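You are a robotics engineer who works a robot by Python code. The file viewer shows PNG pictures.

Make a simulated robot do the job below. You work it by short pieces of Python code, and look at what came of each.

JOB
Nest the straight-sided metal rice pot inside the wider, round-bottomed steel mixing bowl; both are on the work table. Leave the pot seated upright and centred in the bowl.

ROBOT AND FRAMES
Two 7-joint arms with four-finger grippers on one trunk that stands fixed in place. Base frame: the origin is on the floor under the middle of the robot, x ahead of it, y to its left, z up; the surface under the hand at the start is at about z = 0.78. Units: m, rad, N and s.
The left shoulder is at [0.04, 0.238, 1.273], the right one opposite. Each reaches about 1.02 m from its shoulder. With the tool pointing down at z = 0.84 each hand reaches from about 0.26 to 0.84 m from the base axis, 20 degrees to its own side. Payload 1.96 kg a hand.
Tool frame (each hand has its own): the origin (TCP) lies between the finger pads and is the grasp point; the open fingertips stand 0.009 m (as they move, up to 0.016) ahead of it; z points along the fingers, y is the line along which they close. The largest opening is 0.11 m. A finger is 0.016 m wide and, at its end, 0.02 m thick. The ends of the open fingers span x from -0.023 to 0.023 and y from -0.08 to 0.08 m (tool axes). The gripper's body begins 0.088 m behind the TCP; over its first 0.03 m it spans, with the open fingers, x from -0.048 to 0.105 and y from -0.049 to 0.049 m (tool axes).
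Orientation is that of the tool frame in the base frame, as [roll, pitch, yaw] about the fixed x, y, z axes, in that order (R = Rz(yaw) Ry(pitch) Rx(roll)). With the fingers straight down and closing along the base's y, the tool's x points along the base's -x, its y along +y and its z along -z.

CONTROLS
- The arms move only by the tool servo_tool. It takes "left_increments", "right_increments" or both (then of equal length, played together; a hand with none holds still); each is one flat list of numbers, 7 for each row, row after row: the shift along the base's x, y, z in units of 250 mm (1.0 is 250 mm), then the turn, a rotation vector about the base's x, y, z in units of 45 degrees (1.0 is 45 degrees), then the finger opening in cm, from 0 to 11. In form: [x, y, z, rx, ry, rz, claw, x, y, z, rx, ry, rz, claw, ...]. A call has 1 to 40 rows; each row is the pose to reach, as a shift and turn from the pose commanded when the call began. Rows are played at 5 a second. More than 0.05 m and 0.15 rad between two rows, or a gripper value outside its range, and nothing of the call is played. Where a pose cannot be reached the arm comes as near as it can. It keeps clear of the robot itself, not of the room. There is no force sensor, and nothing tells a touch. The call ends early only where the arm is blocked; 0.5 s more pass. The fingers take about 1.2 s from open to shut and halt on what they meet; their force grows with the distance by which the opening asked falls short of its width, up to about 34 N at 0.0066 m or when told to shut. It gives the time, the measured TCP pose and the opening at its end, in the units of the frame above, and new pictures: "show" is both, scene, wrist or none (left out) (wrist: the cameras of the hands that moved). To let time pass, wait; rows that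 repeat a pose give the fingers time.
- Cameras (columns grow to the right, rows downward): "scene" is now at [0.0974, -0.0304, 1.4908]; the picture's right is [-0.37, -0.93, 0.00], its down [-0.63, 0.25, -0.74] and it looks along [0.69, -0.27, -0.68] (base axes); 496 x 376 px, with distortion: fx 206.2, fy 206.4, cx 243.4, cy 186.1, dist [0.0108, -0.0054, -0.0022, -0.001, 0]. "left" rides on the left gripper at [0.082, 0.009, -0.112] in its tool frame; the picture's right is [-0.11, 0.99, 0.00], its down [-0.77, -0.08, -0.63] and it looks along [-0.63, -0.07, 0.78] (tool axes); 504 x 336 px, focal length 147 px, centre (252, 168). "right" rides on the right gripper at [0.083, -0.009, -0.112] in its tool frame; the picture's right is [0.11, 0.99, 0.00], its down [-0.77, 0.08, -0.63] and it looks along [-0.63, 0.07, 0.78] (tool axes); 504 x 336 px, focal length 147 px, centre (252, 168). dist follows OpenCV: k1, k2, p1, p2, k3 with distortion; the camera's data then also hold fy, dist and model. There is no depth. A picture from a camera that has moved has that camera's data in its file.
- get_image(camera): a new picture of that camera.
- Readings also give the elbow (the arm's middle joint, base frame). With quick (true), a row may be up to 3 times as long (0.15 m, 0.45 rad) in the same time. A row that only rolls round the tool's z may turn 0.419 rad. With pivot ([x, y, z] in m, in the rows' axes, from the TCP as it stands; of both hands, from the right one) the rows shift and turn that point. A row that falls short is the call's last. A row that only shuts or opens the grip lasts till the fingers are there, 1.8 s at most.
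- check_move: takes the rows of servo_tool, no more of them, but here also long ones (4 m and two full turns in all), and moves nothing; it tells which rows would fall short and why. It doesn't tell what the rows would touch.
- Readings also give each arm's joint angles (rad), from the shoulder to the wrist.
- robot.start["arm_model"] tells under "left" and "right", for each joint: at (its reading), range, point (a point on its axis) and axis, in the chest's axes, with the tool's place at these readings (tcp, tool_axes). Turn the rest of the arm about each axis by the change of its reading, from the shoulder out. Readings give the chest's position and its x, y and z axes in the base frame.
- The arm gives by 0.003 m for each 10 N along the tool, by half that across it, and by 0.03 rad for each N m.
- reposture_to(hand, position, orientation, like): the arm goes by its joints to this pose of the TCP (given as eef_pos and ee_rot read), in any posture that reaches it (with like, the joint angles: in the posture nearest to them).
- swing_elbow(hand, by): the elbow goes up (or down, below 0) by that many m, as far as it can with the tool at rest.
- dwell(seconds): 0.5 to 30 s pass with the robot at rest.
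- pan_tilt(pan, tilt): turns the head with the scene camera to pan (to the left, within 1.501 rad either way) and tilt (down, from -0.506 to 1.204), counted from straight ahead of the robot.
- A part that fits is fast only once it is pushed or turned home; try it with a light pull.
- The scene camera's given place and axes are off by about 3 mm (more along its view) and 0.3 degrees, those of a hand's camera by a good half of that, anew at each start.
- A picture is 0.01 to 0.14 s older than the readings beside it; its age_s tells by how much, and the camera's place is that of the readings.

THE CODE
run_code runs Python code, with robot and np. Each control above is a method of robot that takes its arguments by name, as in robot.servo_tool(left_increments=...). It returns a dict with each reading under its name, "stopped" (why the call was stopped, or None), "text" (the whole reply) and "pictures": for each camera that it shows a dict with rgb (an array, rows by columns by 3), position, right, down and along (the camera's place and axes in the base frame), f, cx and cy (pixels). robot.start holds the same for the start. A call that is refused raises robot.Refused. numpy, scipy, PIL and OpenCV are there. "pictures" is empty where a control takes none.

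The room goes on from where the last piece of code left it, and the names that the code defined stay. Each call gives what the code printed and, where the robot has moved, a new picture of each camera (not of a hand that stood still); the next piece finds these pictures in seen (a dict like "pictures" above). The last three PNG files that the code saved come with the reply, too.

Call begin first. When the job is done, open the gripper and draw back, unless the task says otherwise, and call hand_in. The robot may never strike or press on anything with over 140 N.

Request:
begin()

```text
The code runs in /workdir/runs/start0.
clock: 0.0
left_eef_pos: [0.4473, 0.0126, 1.1367]
left_ee_rot: [-3.141, 0.0, 2.733]
left_width: 0.1102
left_joint angles: [1.819, 0.346, -1.602, 2.044, -1.915, 1.829, -2.436]
left_elbow: [0.4556, 0.3548, 1.3773]
right_eef_pos: [0.4782, -0.5451, 1.1877]
right_ee_rot: [-3.14, -0.003, 2.734]
right_width: 0.11
right_joint angles: [1.6, -0.11, 1.222, 1.77, -0.726, -2.456, -0.326]
right_elbow: [0.4854, -0.2184, 1.2958]
chest position: [-0.0005, 0.0007, 1.2725]
chest axes: [[1.0, 0.0, 0.0], [0.0, 1.0, 0.0], [0.0, 0.0, 1.0]]
head pan, tilt: [-0.375, 0.744]
at 0 s; pictures: scene, right, left
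```

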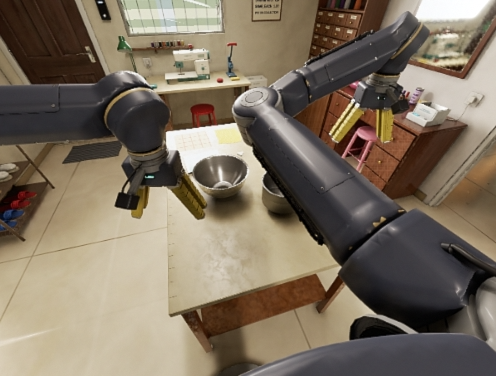

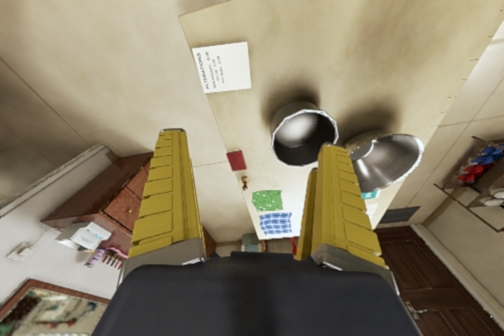

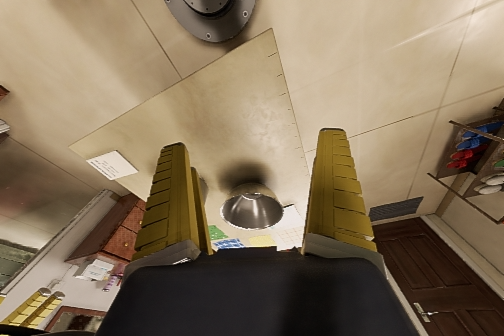

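```python
from PIL import Image
import cv2
s=robot.start
print(s.keys())
for k,v in s.items():
    if k not in('pictures',): print(k,v)
for c,p in s['pictures'].items():
    print(c,{k:v for k,v in p.items() if k!='rgb'})
    im=Image.fromarray(p['rgb']); im=im.resize((im.width*3,im.height*3),Image.LANCZOS); im.save(f'{c}.png')
```

```text
dict_keys(['stopped', 'text', 'clock', 'left_eef_pos', 'left_ee_rot', 'left_width', 'left_joint angles', 'left_elbow', 'right_eef_pos', 'right_ee_rot', 'right_width', 'right_joint angles', 'right_elbow', 'chest position', 'chest axes', 'head pan, tilt', 'pictures', 'arm_model'])
stopped None
text clock: 0.0
left_eef_pos: [0.4473, 0.0126, 1.1367]
left_ee_rot: [-3.141, 0.0, 2.733]
left_width: 0.1102
left_joint angles: [1.819, 0.346, -1.602, 2.044, -1.915, 1.829, -2.436]
left_elbow: [0.4556, 0.3548, 1.3773]
right_eef_pos: [0.4782, -0.5451, 1.1877]
right_ee_rot: [-3.14, -0.003, 2.734]
right_width: 0.11
right_joint angles: [1.6, -0.11, 1.222, 1.77, -0.726, -2.456, -0.326]
right_elbow: [0.4854, -0.2184, 1.2958]
chest position: [-0.0005, 0.0007, 1.2725]
chest axes: [[1.0, 0.0, 0.0], [0.0, 1.0, 0.0], [0.0, 0.0, 1.0]]
head pan, tilt: [-0.375, 0.744]
clock 0.0
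left_eef_pos [0.4473, 0.0126, 1.1367]
left_ee_rot [-3.141, 0.0, 2.733]
left_width 0.1102
left_joint angles [1.819, 0.346, -1.602, 2.044, -1.915, 1.829, -2.436]
left_elbow [0.4556, 0.3548, 1.3773]
right_eef_pos [0.4782, -0.5451, 1.1877]
right_ee_rot [-3.14, -0.003, 2.734]
right_width 0.11
right_joint angles [1.6, -0.11, 1.222, 1.77, -0.726, -2.456, -0.326]
right_elbow [0.4854, -0.2184, 1.2958]
chest position [-0.0005, 0.0007, 1.2725]
chest axes [[1.0, 0.0, 0.0], [0.0, 1.0, 0.0], [0.0, 0.0, 1.0]]
head pan, tilt [-0.375, 0.744]
arm_model {'left': {'at': [1.81863, 0.3461, -1.60134, 2.04396, -1.91428, 1.82928, -2.437], 'range': [[-1.15192, 2.96706], [-0.40143, 2.56563], [-2.56563, 2.56563], [0.03491, 2.51327], [-2.86234, 2.86234], [-2.86234, 2.86234], [-3.00197, 3.00197]], 'point': [[0.04, 0.1611, 0.0], [0.04, 0.2383, 0.0], [0.1611, 0.2834, 0.0306], [0.4547, 0.3573, 0.1039], [0.4738, 0.2442, 0.1051], [0.4466, 0.0126, 0.0917], [0.4466, 0.0125, 0.0367]], 'axis': [[0.0, -1.0, 0.0], [-0.2453, 0.0, 0.9695], [-0.912, -0.3393, -0.2307], [0.2351, 0.0288, -0.9715], [0.1163, 0.9915, 0.0575], [0.7764, 0.3844, 0.4995], [0.0005, 0.0009, 1.0]], 'slides': [False, False, False, False, False, False, False], 'tcp': [0.4465, 0.0124, -0.1361], 'tool_axes': [[-0.9184, 0.3957, 0.0001], [0.3957, 0.9184, -0.001], [-0.0005, -0.0009, -1.0]]}, 'right': {'at': [1.60117, -0.10926, 1.22208, 1.76959, -0.72623, -2.45515, -0.32673], 'range': [[-1.15192, 2.96706], [-0.40143, 2.56563], [-2.56563, 2.56563], [0.03491, 2.51327], [-2.86234, 2.86234], [-2.86234, 2.86234], [-3.00197, 3.00197]], 'point': [[0.04, -0.1611, 0.0], [0.04, -0.2383, 0.0], [0.1719, -0.2238, 0.004], [0.4827, -0.2209, 0.0248], [0.5039, -0.3265, 0.0645], [0.4791, -0.5455, 0.142], [0.479, -0.5456, 0.087]], 'axis': [[0.0, -1.0, 0.0], [0.0304, 0.0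, -0.9995], [0.9936, 0.1091, 0.0303], [0.0659, -0.3396, -0.9383], [-0.106, -0.9374, 0.3318], [-0.5809, -0.6441, -0.4977], [-0.0023, -0.0019, -1.0]], 'slides': [False, False, False, False, False, False, False], 'tcp': [0.4786, -0.5459, -0.0859], 'tool_axes': [[-0.9183, 0.3959, 0.0013], [0.3959, 0.9183, -0.0026], [-0.0023, -0.0019, -1.0]]}}
scene {'position': array([ 0.0974, -0.0304,  1.4908]), 'right': array([-0.3657, -0.9307,  0.    ]), 'down': array([-0.6301,  0.2476, -0.736 ]), 'along': array([ 0.685 , -0.2692, -0.677 ]), 'f': 206.2, 'cx': 243.4, 'cy': 186.1, 'fy': 206.4, 'dist': array([ 0.0108, -0.0054, -0.0022, -0.001 ,  0.    ]), 'model': 'radial', 'age_s': 0.09}
right {'position': array([ 0.4008, -0.5213,  1.2992]), 'right': array([ 0.2954,  0.9553, -0.0033]), 'down': array([ 0.7441, -0.2279,  0.6281]), 'along': array([ 0.5993, -0.188 , -0.7782]), 'f': 147.1, 'cx': 252.0, 'cy': 168.0, 'age_s': 0.075}
left {'position': array([0.3736, 0.0525, 1.2485]), 'right': array([ 0.4889,  0.8723, -0.0021]), 'down': array([ 0.6788, -0.3789,  0.629 ]), 'along': array([ 0.5479, -0.309 , -0.7773]), 'f': 147.1, 'cx': 252.0, 'cy': 168.0, 'age_s': 0.09}
at 0 s; pictures: scene.png, right.png, left.png
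```

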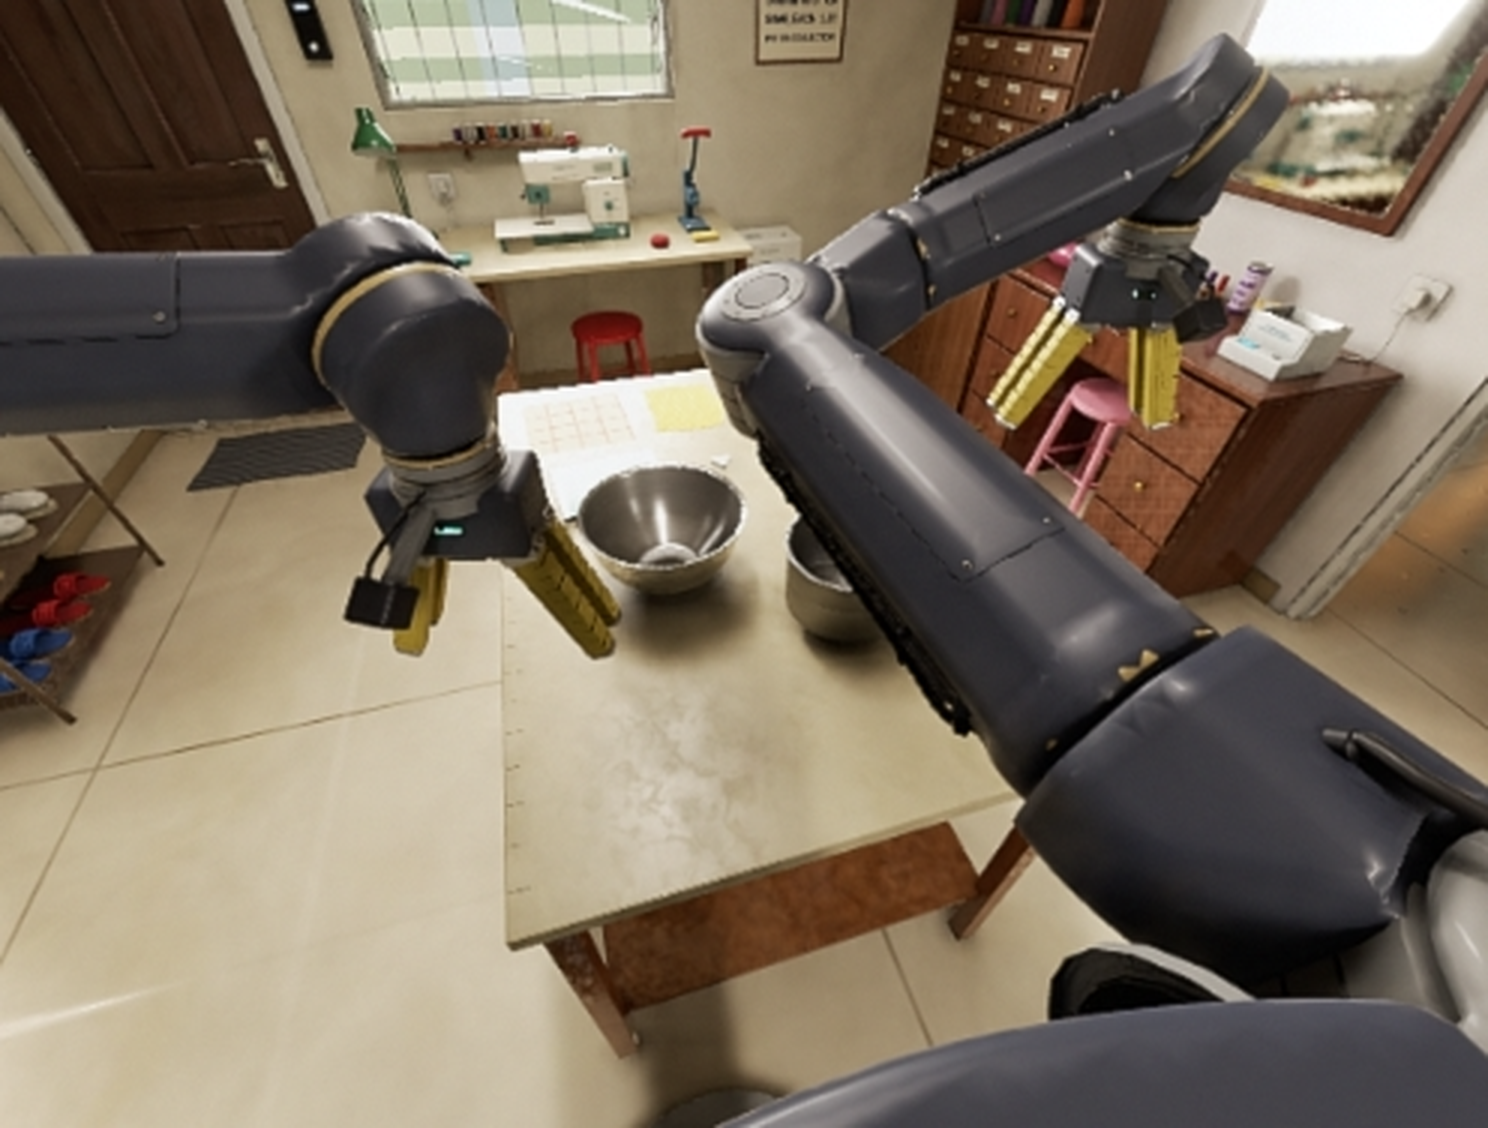

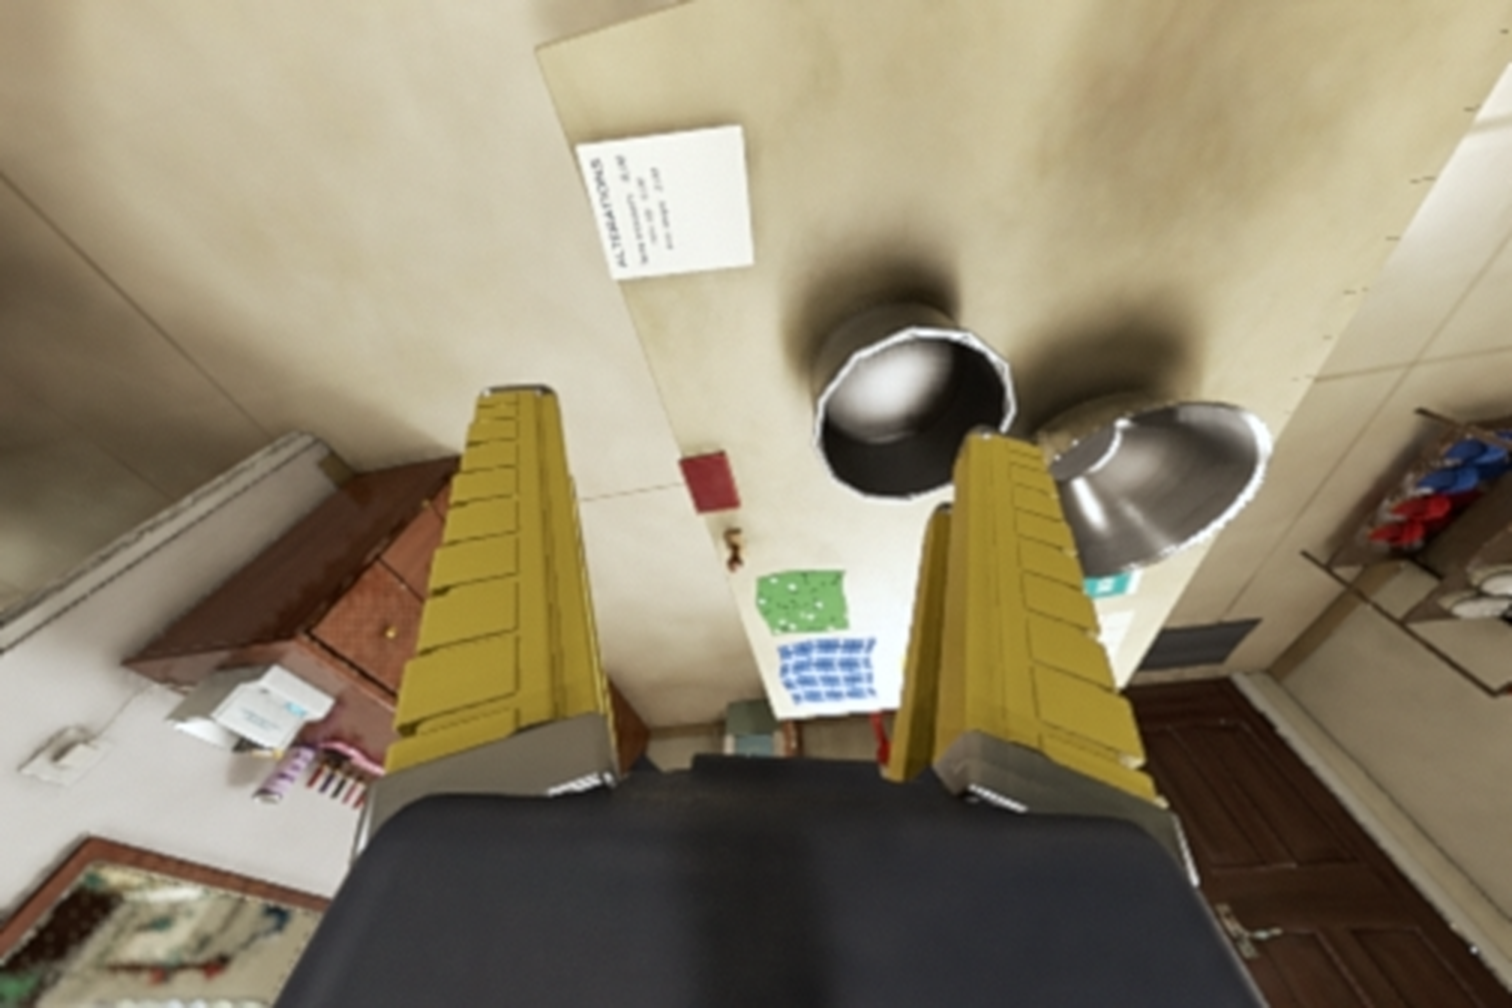

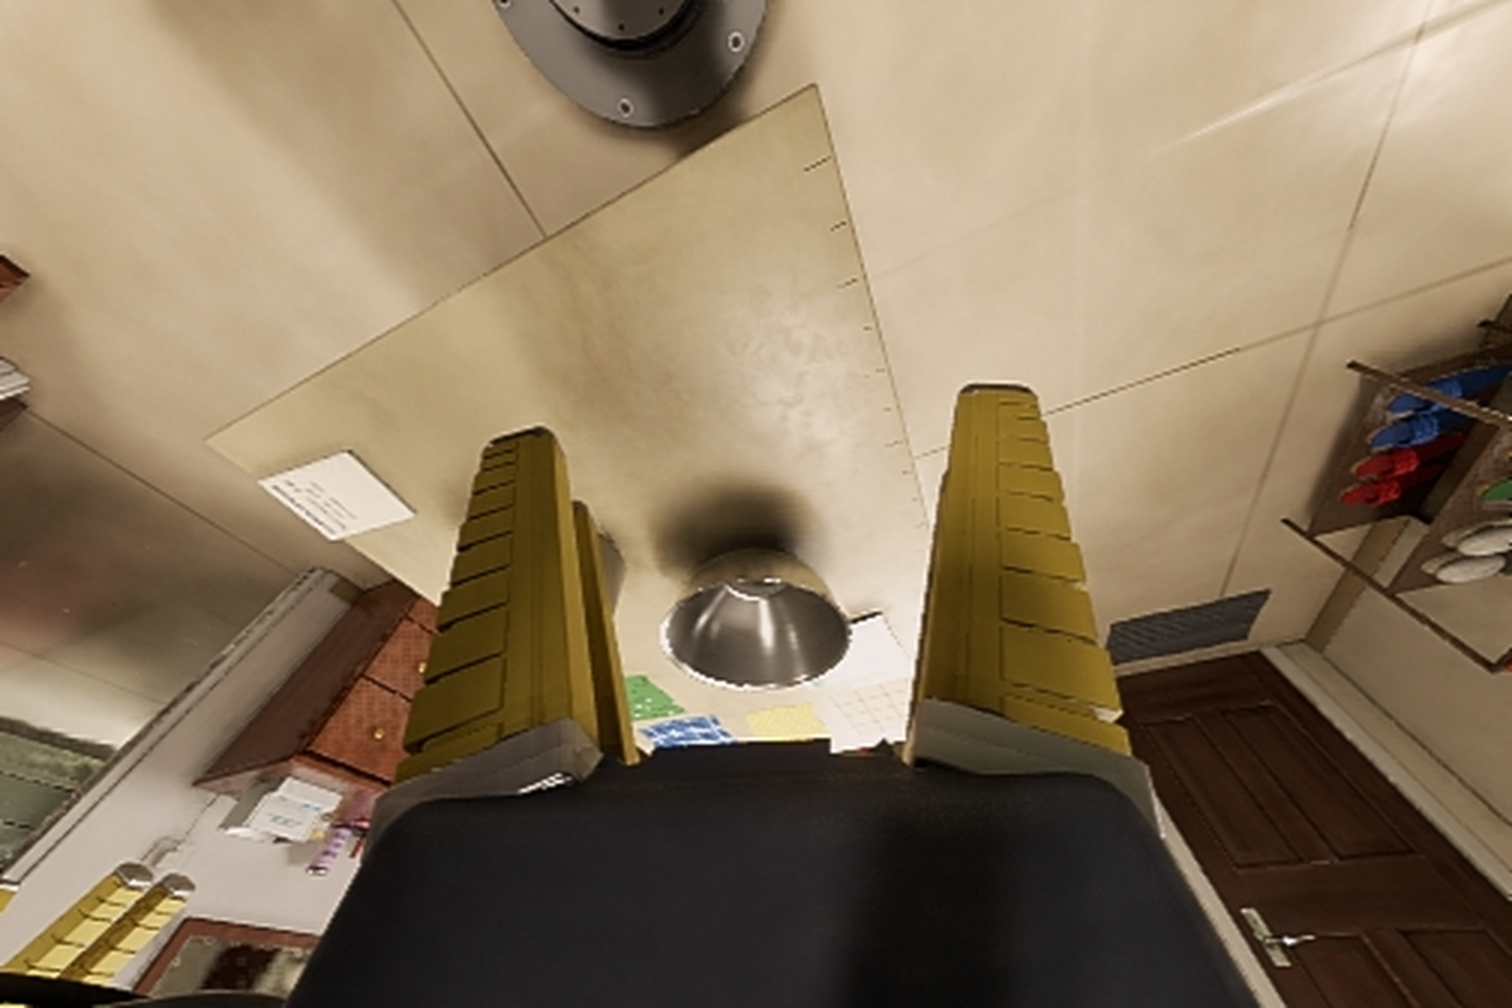

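```python
from scipy.spatial.transform import Rotation as Rot
from scipy.optimize import least_squares
np.set_printoptions(precision=4,suppress=True)
def ray(p,u,v):
    fy=p.get('fy',p['f'])
    if 'dist' in p:
        K=np.array([[p['f'],0,p['cx']],[0,fy,p['cy']],[0,0,1]])
        x,y=cv2.undistortPoints(np.array([[[u,v]]],float),K,np.array(p['dist']))[0,0]
    else:
        x,y=(u-p['cx'])/p['f'],(v-p['cy'])/fy
    d=np.array(p['along'])+x*np.array(p['right'])+y*np.array(p['down'])
    return np.array(p['position']),d/np.linalg.norm(d)
def onz(p,u,v,z):
    o,d=ray(p,u,v); return o+d*(z-o[2])/d[2]
def proj(p,P):
    P=np.atleast_2d(P)-np.array(p['position'])
    Z=P@np.array(p['along']);x=P@np.array(p['right'])/Z;y=P@np.array(p['down'])/Z
    if 'dist' in p:
        k1,k2,p1,p2,k3=p['dist'];r2=x*x+y*y;g=1+k1*r2+k2*r2*r2+k3*r2**3
        x,y=x*g+2*p1*x*y+p2*(r2+2*x*x),y*g+p1*(r2+2*y*y)+2*p2*x*y
    return np.stack([p['cx']+p['f']*x,p['cy']+p.get('fy',p['f'])*y],1)
def tri(obs):
    A=np.zeros((3,3));b=np.zeros(3)
    for p,u,v in obs:
        o,d=ray(p,u,v);M=np.eye(3)-np.outer(d,d);A+=M;b+=M@o
    X=np.linalg.solve(A,b)
    return X,[proj(p,X)[0]-[u,v] for p,u,v in obs]
def circfit(obs,x0):
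    def res(x):
        r=[]
        for p,pts in obs:
            for u,v in pts:
                P=onz(p,u,v,x[2]); r.append(np.hypot(P[0]-x[0],P[1]-x[1])-x[3])
        return r
    o=least_squares(res,x0);return o.x,np.std(o.fun)
P0=s['pictures']
t=lambda L:[((u+.5)/3-.5,(v+.5)/3-.5) for u,v in L]
print(circfit([(P0['scene'],t([(578,516),(746,508),(662,465),(662,567),(605,480),(722,480),(607,553),(720,550)])),
 (P0['left'],t([(660,630),(851,632),(755,578),(760,690),(690,596),(820,596),(690,670),(825,672)])),
 (P0['right'],t([(1272,440),(1220,402),(1130,415),(1230,518),(1160,562)]))],[.65,-.15,.88,.11]))
for z in(.86,.88,.9,.92):
  print(z,circfit([(P0['right'],t([(815,430),(1016,400),(920,328),(890,500),(850,355),(985,340),(835,480)]))],[.65,-.35,z,.11]))
  print([onz(P0['right'],u,v,z) for u,v in t([(815,430),(1016,400),(920,328),(890,500)])])
  print([onz(P0['scene'],u,v,z) for u,v in t([(787,545),(800,575),(830,590),(800,517)])])
print(tri([(P0['scene'],*t([(508,945)])[0]),(P0['left'],*t([(816,84)])[0])]))
print(tri([(P0['right'],*t([(535,48)])[0]),(P0['left'],*t([(205,439)])[0])]))
print(tri([(P0['right'],*t([(741,125)])[0]),(P0['left'],*t([(349,451)])[0])]))
print(tri([(P0['right'],*t([(753,264)])[0]),(P0['left'],*t([(416,513)])[0])]))
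```

```text
(array([ 0.8289, -0.2033,  0.9026,  0.1259]), np.float64(0.004624222567711165))
0.86 (array([ 0.4008, -0.5213,  1.2992,  0.    ]), np.float64(1.070761005815618e-09))
[array([ 0.6546, -0.5331,  0.86  ]), array([ 0.6822, -0.3196,  0.86  ]), array([ 0.5754, -0.4122,  0.86  ]), array([ 0.7806, -0.4641,  0.86  ])]
[array([ 0.7344, -0.3734,  0.86  ]), array([ 0.6671, -0.3627,  0.86  ]), array([ 0.6237, -0.389 ,  0.86  ]), array([ 0.7892, -0.4225,  0.86  ])]
0.88 (array([ 0.4008, -0.5213,  1.2992,  0.    ]), np.float64(1.5235771040280585e-09))
[array([ 0.6431, -0.5325,  0.88  ]), array([ 0.6694, -0.3288,  0.88  ]), array([ 0.5674, -0.4171,  0.88  ]), array([ 0.7633, -0.4667,  0.88  ])]
[array([ 0.7142, -0.3625,  0.88  ]), array([ 0.6491, -0.3521,  0.88  ]), array([ 0.607 , -0.3776,  0.88  ]), array([ 0.7672, -0.4101,  0.88  ])]
0.9 (array([ 0.4008, -0.5213,  1.2992,  0.    ]), np.float64(8.514618565678557e-10))
[array([ 0.6315, -0.532 ,  0.9   ]), array([ 0.6566, -0.338 ,  0.9   ]), array([ 0.5595, -0.4221,  0.9   ]), array([ 0.746 , -0.4693,  0.9   ])]
[array([ 0.694 , -0.3516,  0.9   ]), array([ 0.631 , -0.3416,  0.9   ]), array([ 0.5903, -0.3662,  0.9   ]), array([ 0.7453, -0.3976,  0.9   ])]
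0.92 (array([ 0.4008, -0.5213,  1.2992,  0.    ]), np.float64(1.818738944778144e-13))
[array([ 0.6199, -0.5315,  0.92  ]), array([ 0.6438, -0.3472,  0.92  ]), array([ 0.5515, -0.4271,  0.92  ]), array([ 0.7287, -0.4719,  0.92  ])]
[array([ 0.6738, -0.3408,  0.92  ]), array([ 0.6129, -0.3311,  0.92  ]), array([ 0.5736, -0.3549,  0.92  ]), array([ 0.7234, -0.3852,  0.92  ])]
(array([0.3622, 0.1083, 0.7813]), [array([-0.4966,  0.279 ]), array([-0.5521,  0.5617])])
(array([ 0.2834, -0.6803,  0.7747]), [array([0.055 , 0.0723]), array([-0.0654, -0.0204])])
(array([ 0.3805, -0.5316,  0.7828]), [array([0.0146, 0.0485]), array([-0.0434, -0.0162])])
(array([ 0.4872, -0.5548,  0.7798]), [array([-0.1888, -0.5827]), array([0.3309, 0.3106])])
at 0 s; pictures: none, as the robot has not moved
```

```python
last=dict(s)
def pose(h,r=None):
    r=r or last
    return np.array(r[h+'_eef_pos']),Rot.from_euler('xyz',r[h+'_ee_rot'])
cmd={h:list(pose(h))+[11.0] for h in('left','right')}
def down(yaw):  # yaw = direction (rad) that the tool's -x points to
    return Rot.from_euler('z',yaw)*Rot.from_matrix(np.diag([-1.,1,-1]))
def rows(h,wps,step=0.03,rstep=0.1):
    p0,R0,w0=cmd[h];out=[];pp,Rp,wp=p0,R0,w0
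    for p,R,w in wps:
        p=pp if p is None else np.array(p,float);R=Rp if R is None else R;w=wp if w is None else w
        rv=(R*Rp.inv()).as_rotvec()
        n=int(max(1,np.ceil(np.linalg.norm(p-pp)/step),np.ceil(np.linalg.norm(rv)/rstep)))
        for i in range(1,n+1):
            a=i/n;pi=pp+a*(p-pp);Ri=Rot.from_rotvec(a*rv)*Rp
            out.append(list((pi-p0)/.25)+list((Ri*R0.inv()).as_rotvec()/(np.pi/4))+[wp+a*(w-wp)])
        pp,Rp,wp=p,R,w
    return out,[pp,Rp,wp]
def flat(r): return [float(x) for row in r for x in row]
def rep(r):
    for h in('left','right'):
        print(h,r[h+'_eef_pos'],r[h+'_ee_rot'],r[h+'_width'],'elbow',r[h+'_elbow'],'q',r[h+'_joint angles'])
    print('stopped',r['stopped'],'clock',r['clock'])
def go(h,wps,step=0.03,rstep=0.1,show='both',quiet=False):
    global last
    r,end=rows(h,wps,step,rstep)
    res=robot.servo_tool(**{h+'_increments':flat(r)},show=show)
    last=res;cmd[h]=end
    p,R=pose(h)
    if res['stopped']: print('STOP',res['text']); cmd[h]=[p,R,end[2]]
    if not quiet:
        print(h,p,'err',p-end[0],(R*end[1].inv()).as_rotvec(),'w',res[h+'_width'],'elbow',res[h+'_elbow'],'q',res[h+'_joint angles'])
    return res
def chk(h,wps,step=0.1,rstep=0.3):
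    r,end=rows(h,wps,step,rstep)
    print(robot.check_move(**{h+'_increments':flat(r)})['text'])
def save(p,name,box=None,k=3,pts=None):
    im=Image.fromarray(p['rgb'])
    box=box or (0,0,im.width,im.height)
    im=im.crop(box);im=im.resize((im.width*k,im.height*k),Image.BICUBIC)
    if pts is not None:
        a=np.array(im)
        for P,col in pts:
            for u,v in proj(p,P):
                if np.isfinite(u) and abs(u)<1e4 and abs(v)<1e4: cv2.circle(a,(int(round((u-box[0]+.5)*k-.5)),int(round((v-box[1]+.5)*k-.5))),1,col,-1)
        im=Image.fromarray(a)
    im.save(name+'.png')
def circ(x,y,z,r,n=60):
    a=np.linspace(0,2*np.pi,n,endpoint=False);return np.stack([x+r*np.cos(a),y+r*np.sin(a),z+0*a],1)
chk('right',[([.62,-.43,1.10],down(-.41),11)])
r=go('right',[([.62,-.43,1.10],down(-.41),11)])
V1=r['pictures'];print(V1.keys())
save(V1['right'],'a');save(V1['scene'],'b')
```

```text
every row is in reach
right [ 0.6184 -0.4309  1.1025] err [-0.0016 -0.0009  0.0025] [-0.0022  0.0064  0.0034] w 0.11 elbow [0.4699, -0.1287, 1.2595] q [1.518, -0.325, 1.337, 1.543, -0.721, -2.236, 0.0]
dict_keys(['scene', 'right'])
at 2 s; pictures: scene, right, a.png, b.png
```

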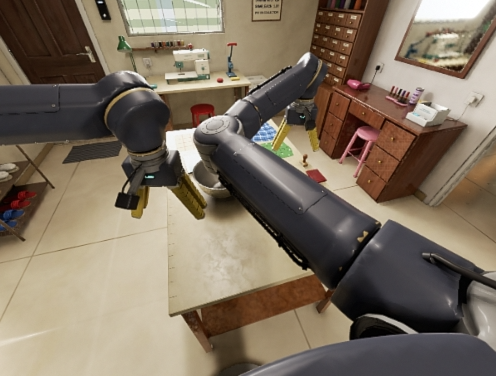

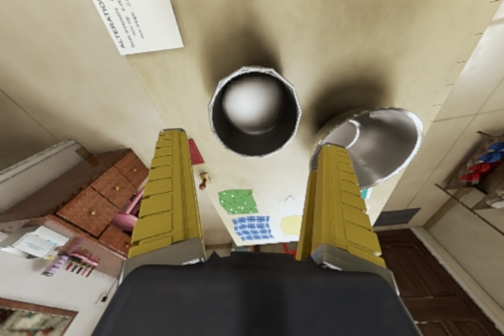

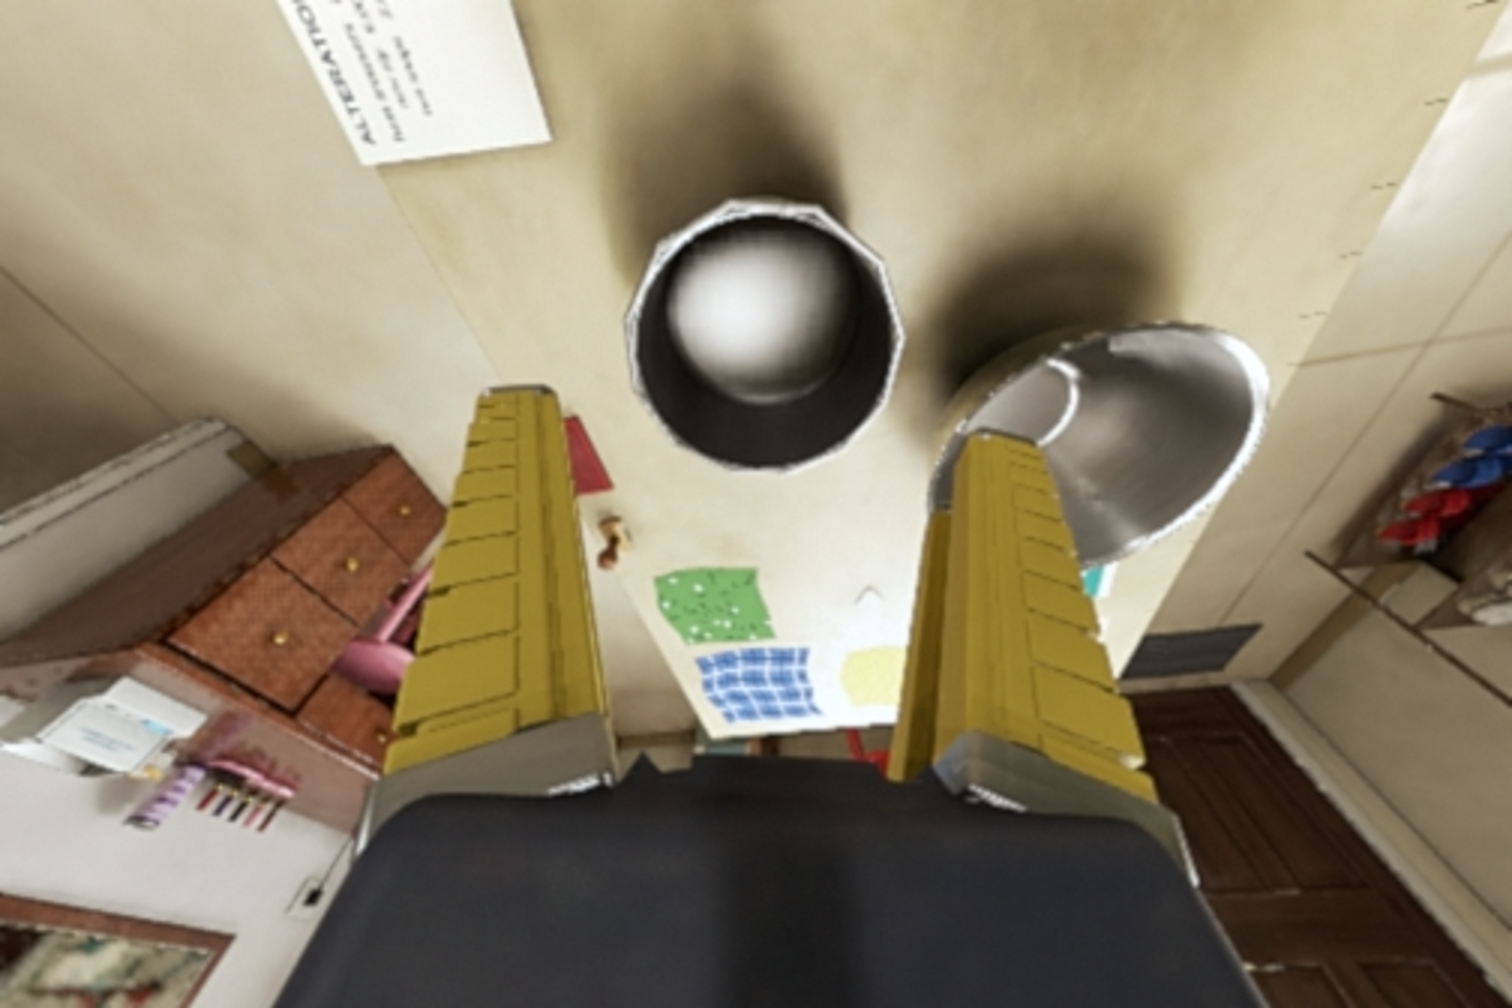

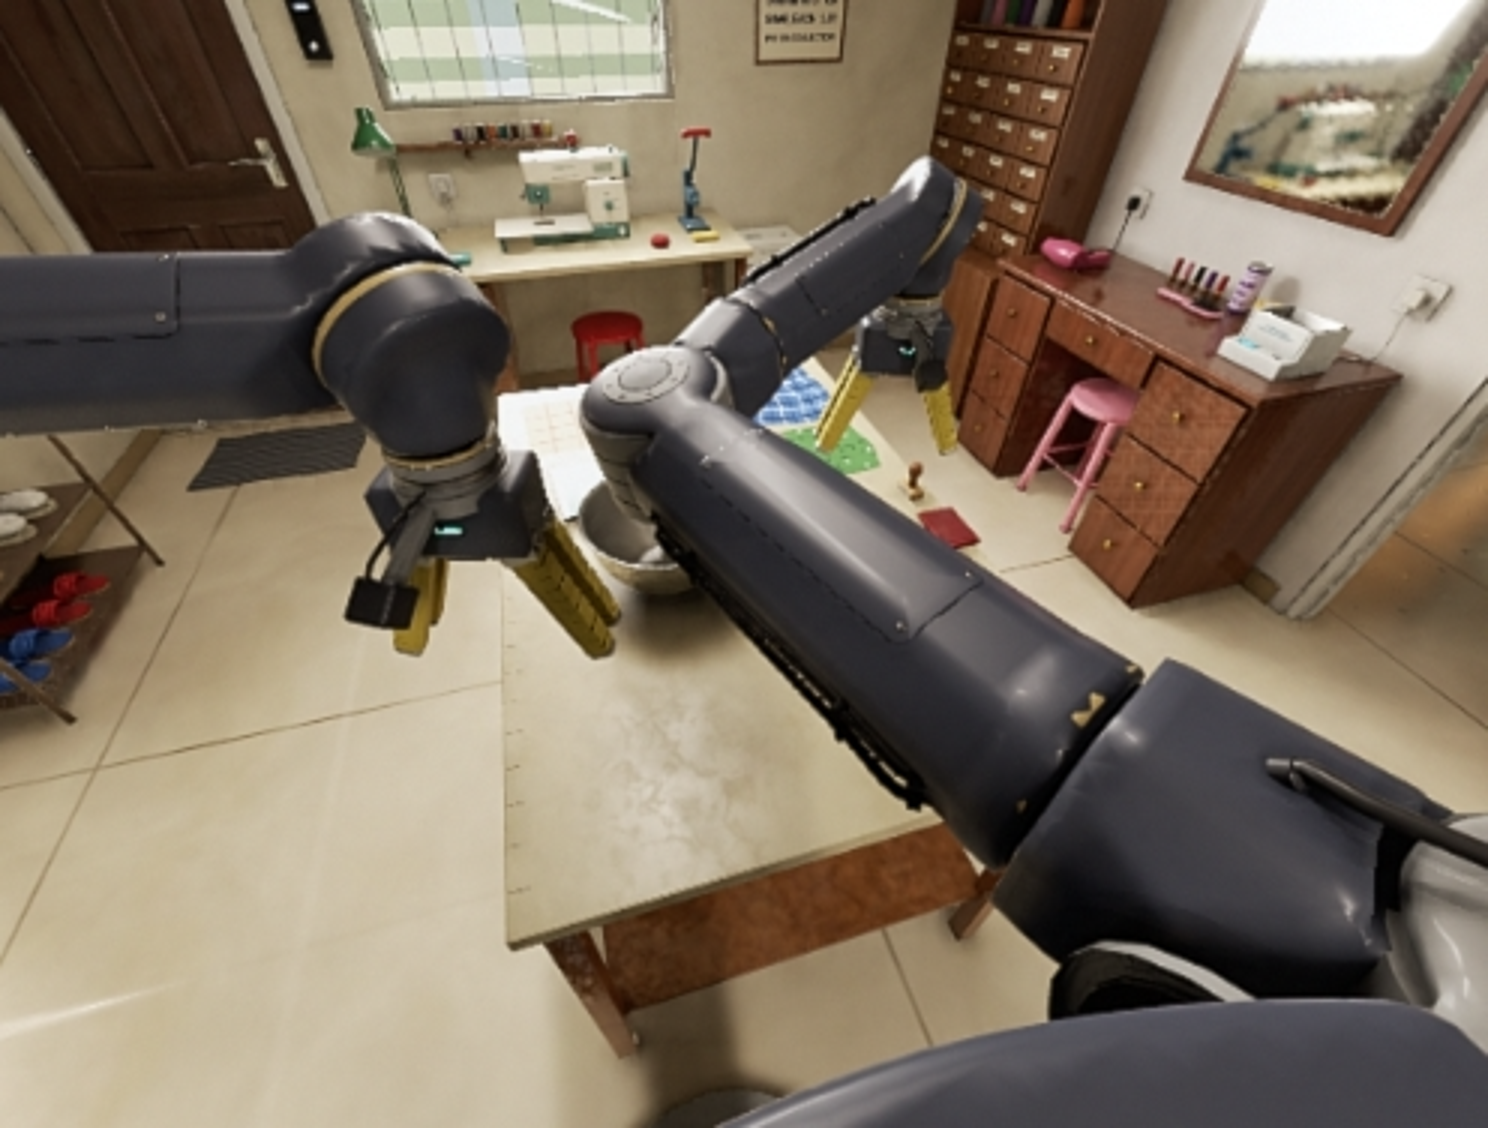

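```python
AM=s['arm_model'];chest=np.array(s['chest position'])
def fk(h,q):
    m=AM[h];R=np.eye(3);t_=np.zeros(3);pts=[]
    for i in range(7):
        a=np.array(m['axis'][i]);a/=np.linalg.norm(a);p=np.array(m['point'][i])
        pts.append(R@p+t_+chest)
        Ri=Rot.from_rotvec(a*(q[i]-m['at'][i])).as_matrix()
        t_=R@(p-Ri@p)+t_;R=R@Ri
    return R@np.array(m['tcp'])+t_+chest,Rot.from_matrix(R@np.array(m['tool_axes']).T),np.array(pts)
print(fk('right',last['right_joint angles'])[0],last['right_eef_pos'])
def ik(h,p,R,q0,elb=None):
    lo,hi=np.array(AM[h]['range']).T
    def res(q):
        P,Q,pts=fk(h,q)
        r=list((P-p)*10)+list((Q*R.inv()).as_rotvec()*3)+list((q-np.array(q0))*0.003)
        if elb is not None: r+=list((pts[3]-elb)*0.05)
        return r
    o=least_squares(res,np.clip(q0,lo+.06,hi-.06),bounds=(lo+.05,hi-.05))
    P,Q,pts=fk(h,o.x);return o.x,np.linalg.norm(P-p),pts[3]
rng=np.random.default_rng(0)
for yaw in(np.pi/2,-np.pi/2):
  print('yaw',yaw)
  for q0 in ([1.5,.5,-1.4,1.6,-1.9,1.8,0],[1.5,.5,-1.4,1.6,1.2,-1.8,0],[1.3,.5,-1.0,1.6,-1.9,1.8,-2],[1.0,.5,-0.7,1.6,0,1.8,0],[1.0,.5,-0.7,1.6,0,-1.8,0]):
    q=q0
    for p in([.55,-.43,1.15],[.55,-.43,.88],[.73,-.2,1.06],[.73,-.2,.92]):
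        q,e,el=ik('right',np.array(p),down(yaw),q,np.array([.35,-.55,1.2]));print('  ',p,q,round(e,4),el)
    print()
print(circfit([(V1['right'],t([(627,333),(657,244),(727,200),(818,205),(884,260),(905,343),(880,412),(780,471),(725,467),(668,441)])),(P0['right'],t([(815,430),(1016,400),(920,328),(890,500),(850,355),(985,340),(835,480)])),(P0['scene'],t([(787,545),(800,575),(800,517)]))],[.65,-.43,.9,.1]))
```

```text
[ 0.6183 -0.4296  1.1011] [0.6184, -0.4309, 1.1025]
yaw 1.5707963267948966
   [0.55, -0.43, 1.15] [ 1.3154  1.0197 -0.9105  1.7651 -2.8123  2.7443  1.0712] 0.0 [ 0.2904 -0.6009  1.228 ]
   [0.55, -0.43, 0.88] [ 1.1649  1.0662 -1.4371  1.713  -2.2933  1.6503  1.7298] 0.0 [ 0.2642 -0.6091  1.1807]
   [0.73, -0.2, 1.06] [ 1.4873  0.4466 -1.3537  1.1824 -2.4357  2.1148  1.563 ] 0.0 [ 0.4517 -0.3996  1.2452]
   [0.73, -0.2, 0.92] [ 1.3498  0.4309 -1.48    1.1223 -2.3076  1.7881  1.7042] 0.0 [ 0.4459 -0.3925  1.1843]

   [0.55, -0.43, 1.15] [ 1.3493  1.0327 -0.9633  1.7652  2.6544 -2.6658  0.2386] 0.0 [ 0.2877 -0.6036  1.236 ]
   [0.55, -0.43, 0.88] [ 1.2342  1.0691 -1.5359  1.7131  1.8447 -1.5961 -0.4322] 0.0 [ 0.2681 -0.6097  1.1937]
   [0.73, -0.2, 1.06] [ 1.4865  0.4465 -1.3521  1.1825  2.1568 -2.1159 -0.1266] 0.0 [ 0.4517 -0.3995  1.2449]
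   [0.73, -0.2, 0.92] [ 1.3567  0.4315 -1.4949  1.1225  1.9536 -1.7771 -0.3271] 0.0 [ 0.4463 -0.3927  1.1866]

   [0.55, -0.43, 1.15] [ 2.3192  0.7484 -2.5156  2.407  -2.3375  1.2099 -2.952 ] 0.1741 [ 0.305  -0.5245  1.4825]
   [0.55, -0.43, 0.88] [ 1.6827  0.9151 -2.5156  1.9925 -2.7801  0.7925 -2.952 ] 0.0918 [ 0.3259 -0.5765  1.2777]
   [0.73, -0.2, 1.06] [ 2.0801  0.3874 -2.5156  1.8886 -2.1663  0.7183 -2.952 ] 0.09 [ 0.4167 -0.3868  1.4525]
   [0.73, -0.2, 0.92] [ 1.8349  0.3819 -2.5156  1.739  -2.2819  0.6642 -2.952 ] 0.0716 [ 0.4499 -0.3845  1.3557]

   [0.55, -0.43, 1.15] [ 1.4164 -0.3028  1.0643  1.7651  0.3874  2.8123 -1.0875] 0.0 [ 0.4678 -0.1332  1.2221]
   [0.55, -0.43, 0.88] [ 0.7661 -0.194   0.8343  1.7129  1.1392  2.8123 -0.6784] 0.0 [ 0.3598 -0.1763  0.9716]
   [0.73, -0.2, 1.06] [ 1.2026 -0.3514  0.6311  1.1132  1.0658  2.8123 -0.08  ] 0.0143 [ 0.443  -0.1035  1.1455]
   [0.73, -0.2, 0.92] [ 0.9897  0.2231 -0.5785  1.1223  2.8123  2.4747  1.0266] 0.0 [ 0.4188 -0.3178  1.0566]

   [0.55, -0.43, 1.15] [ 1.3488  1.0325 -0.9624  1.7652  2.6551 -2.667   0.2396] 0.0 [ 0.2877 -0.6036  1.2358]
   [0.55, -0.43, 0.88] [ 1.2339  1.0691 -1.5355  1.7131  1.8447 -1.5963 -0.4322] 0.0 [ 0.2681 -0.6097  1.1937]
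   [0.73, -0.2, 1.06] [ 1.4864  0.4465 -1.3519  1.1825  2.1567 -2.1161 -0.1265] 0.0 [ 0.4517 -0.3995  1.2448]
   [0.73, -0.2, 0.92] [ 1.3567  0.4315 -1.4949  1.1225  1.9536 -1.7771 -0.3271] 0.0 [ 0.4463 -0.3927  1.1866]

yaw -1.5707963267948966
   [0.55, -0.43, 1.15] [ 1.4175  1.0541 -1.066   1.7652 -2.5939  2.5441 -1.8987] 0.0 [ 0.2829 -0.608   1.2511]
   [0.55, -0.43, 0.88] [ 1.2275  1.0691 -1.5263  1.713  -2.2496  1.6015 -1.3834] 0.0 [ 0.2677 -0.6096  1.1925]
   [0.73, -0.2, 1.06] [ 1.4932  0.4479 -1.3659  1.1826 -2.4208  2.1043 -1.5715] 0.0 [ 0.4517 -0.4     1.2472]
   [0.73, -0.2, 0.92] [ 1.351   0.4311 -1.4826  1.1225 -2.3049  1.7862 -1.4363] 0.0 [ 0.4459 -0.3925  1.1847]

   [0.55, -0.43, 1.15] [ 1.2914  1.0097 -0.8726  1.7652  2.7546 -2.8123 -2.775 ] 0.0 [ 0.2924 -0.5987  1.2221]
   [0.55, -0.43, 0.88] [ 0.5589  0.7219 -0.3687  1.7697  2.132  -2.8123 -2.952 ] 0.0263 [ 0.246  -0.521   1.0006]
   [0.73, -0.2, 1.06] [ 1.2394  0.3203 -0.7863  1.1827  2.1359 -2.722  -2.952 ] 0.0 [ 0.4512 -0.3546  1.1556]
   [0.73, -0.2, 0.92] [ 0.9507  0.2121 -0.5306  1.25    1.8428 -2.8123 -2.952 ] 0.0332 [ 0.411  -0.3144  1.0423]

   [0.55, -0.43, 1.15] [ 1.325   1.0237 -0.9256  1.7652 -2.7857  2.7203 -2.0486] 0.0 [ 0.2896 -0.6017  1.2303]
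   [0.55, -0.43, 0.88] [ 1.1718  1.0668 -1.447   1.713  -2.2883  1.6448 -1.4086] 0.0 [ 0.2645 -0.6092  1.1821]
   [0.73, -0.2, 1.06] [ 1.488   0.4469 -1.3551  1.1826 -2.4339  2.1135 -1.5777] 0.0 [ 0.4517 -0.3997  1.2454]
   [0.73, -0.2, 0.92] [ 1.3499  0.431  -1.4803  1.1225 -2.3072  1.7879 -1.4372] 0.0 [ 0.4459 -0.3925  1.1843]

   [0.55, -0.43, 1.15] [ 1.4606  1.0649 -1.1292  1.7652 -2.5267  2.481  -1.8498] 0.0 [ 0.2802 -0.6102  1.2601]
   [0.55, -0.43, 0.88] [ 1.2495  1.0694 -1.5575  1.713  -2.2346  1.5846 -1.3738] 0.0 [ 0.269  -0.6097  1.1966]
   [0.73, -0.2, 1.06] [ 1.4952  0.4483 -1.3701  1.1826 -2.4157  2.1007 -1.5691] 0.0 [ 0.4517 -0.4001  1.2479]
   [0.73, -0.2, 0.92] [ 1.3514  0.4311 -1.4834  1.1225 -2.304   1.7856 -1.4359] 0.0 [ 0.446  -0.3926  1.1848]

   [0.55, -0.43, 1.15] [ 1.4164 -0.3027  1.0643  1.7651 -0.254  -2.8123  1.4126] 0.0 [ 0.4678 -0.1332  1.2221]
   [0.55, -0.43, 0.88] [ 0.7661 -0.194   0.8344  1.713   0.4978 -2.8123  1.8218] 0.0 [ 0.3598 -0.1763  0.9716]
   [0.73, -0.2, 1.06] [ 1.2025 -0.3514  0.6312  1.1133  0.4245 -2.8123  2.4202] 0.0144 [ 0.443  -0.1035  1.1455]
   [0.73, -0.2, 0.92] [ 0.9461  0.1424 -0.3972  1.1221  1.5067 -2.6045  2.952 ] 0.0001 [ 0.4141 -0.2877  1.04  ]

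(array([ 0.6545, -0.4376,  0.9013,  0.0982]), np.float64(0.001809250424854263))
at 2 s; pictures: none, as the robot has not moved
```

```python
go('right',[([.56,-.47,1.17],None,11)],show='none') if False else None
r,end=rows('right',[([.56,-.47,1.17],None,11)])
last=robot.servo_tool(right_increments=flat(r));cmd['right']=end;rep(last)
try:
    R=down(np.pi/2)
    last=robot.reposture_to(hand='right',position=[.56,-.50,1.13],orientation=[float(x) for x in R.as_euler('xyz')],like=[1.4,1.1,-1.2,1.7,2.3,-2.35,0.0])
    rep(last);cmd['right']=[np.array([.56,-.5,1.13]),R,11.]
except robot.Refused as e: print('refused',e)
```

```text
left [0.4477, 0.0126, 1.1366] [-3.141, 0.0, 2.733] 0.1102 elbow [0.4556, 0.3548, 1.3773] q [1.819, 0.346, -1.6, 2.044, -1.915, 1.829, -2.436]
right [0.5604, -0.4695, 1.172] [-3.139, 0.002, 2.738] 0.11 elbow [0.4719, -0.151, 1.3011] q [1.607, -0.271, 1.279, 1.663, -0.742, -2.375, -0.11]
stopped None clock 3.1
left [0.4475, 0.0126, 1.1366] [-3.141, 0.0, 2.733] 0.1102 elbow [0.4556, 0.3548, 1.3773] q [1.819, 0.346, -1.602, 2.044, -1.915, 1.829, -2.436]
right [0.5614, -0.5, 1.1302] [3.14, 0.005, -1.57] 0.11 elbow [0.2535, -0.628, 1.2583] q [1.436, 1.134, -1.152, 1.641, 2.436, -2.384, -0.183]
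stopped None clock 8.5
at 9 s; pictures: scene, right
```

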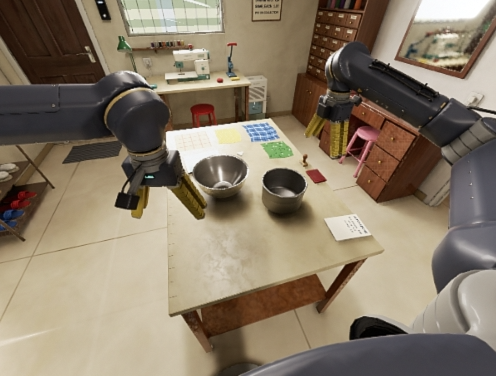

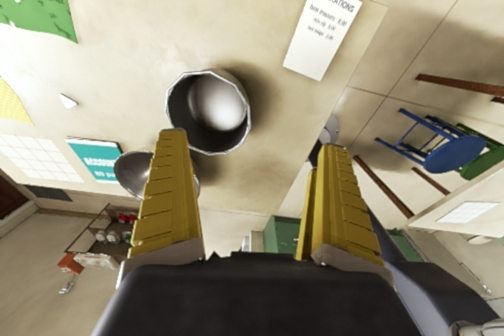

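```python
V2=dict(seen)
save(V2['scene'],'c',box=(175,135,325,235),k=9)
r=go('right',[([.654,-.47,1.03],down(np.pi/2),11)]);V3=r['pictures']
r=go('right',[([.70,-.40,1.07],None,11),([.78,-.25,1.05],None,11)]);V4=r['pictures']
save(V3['right'],'a',box=(130,0,380,220),k=5);save(V4['right'],'b',box=(100,0,380,240),k=5)
```

```text
right [ 0.6554 -0.4699  1.0285] err [ 0.0014  0.0001 -0.0015] [0.003  0.0046 0.0028] w 0.11 elbow [0.3308, -0.5661, 1.1972] q [1.257, 0.897, -1.066, 1.351, 2.114, -2.217, -0.408]
right [ 0.7773 -0.2516  1.0513] err [-0.0027 -0.0016  0.0013] [0.003  0.0016 0.0028] w 0.11 elbow [0.4613, -0.3737, 1.23] q [1.424, 0.377, -1.157, 0.895, 2.012, -2.196, -0.342]
at 12 s; pictures: scene, right, c.png, a.png, b.png
```

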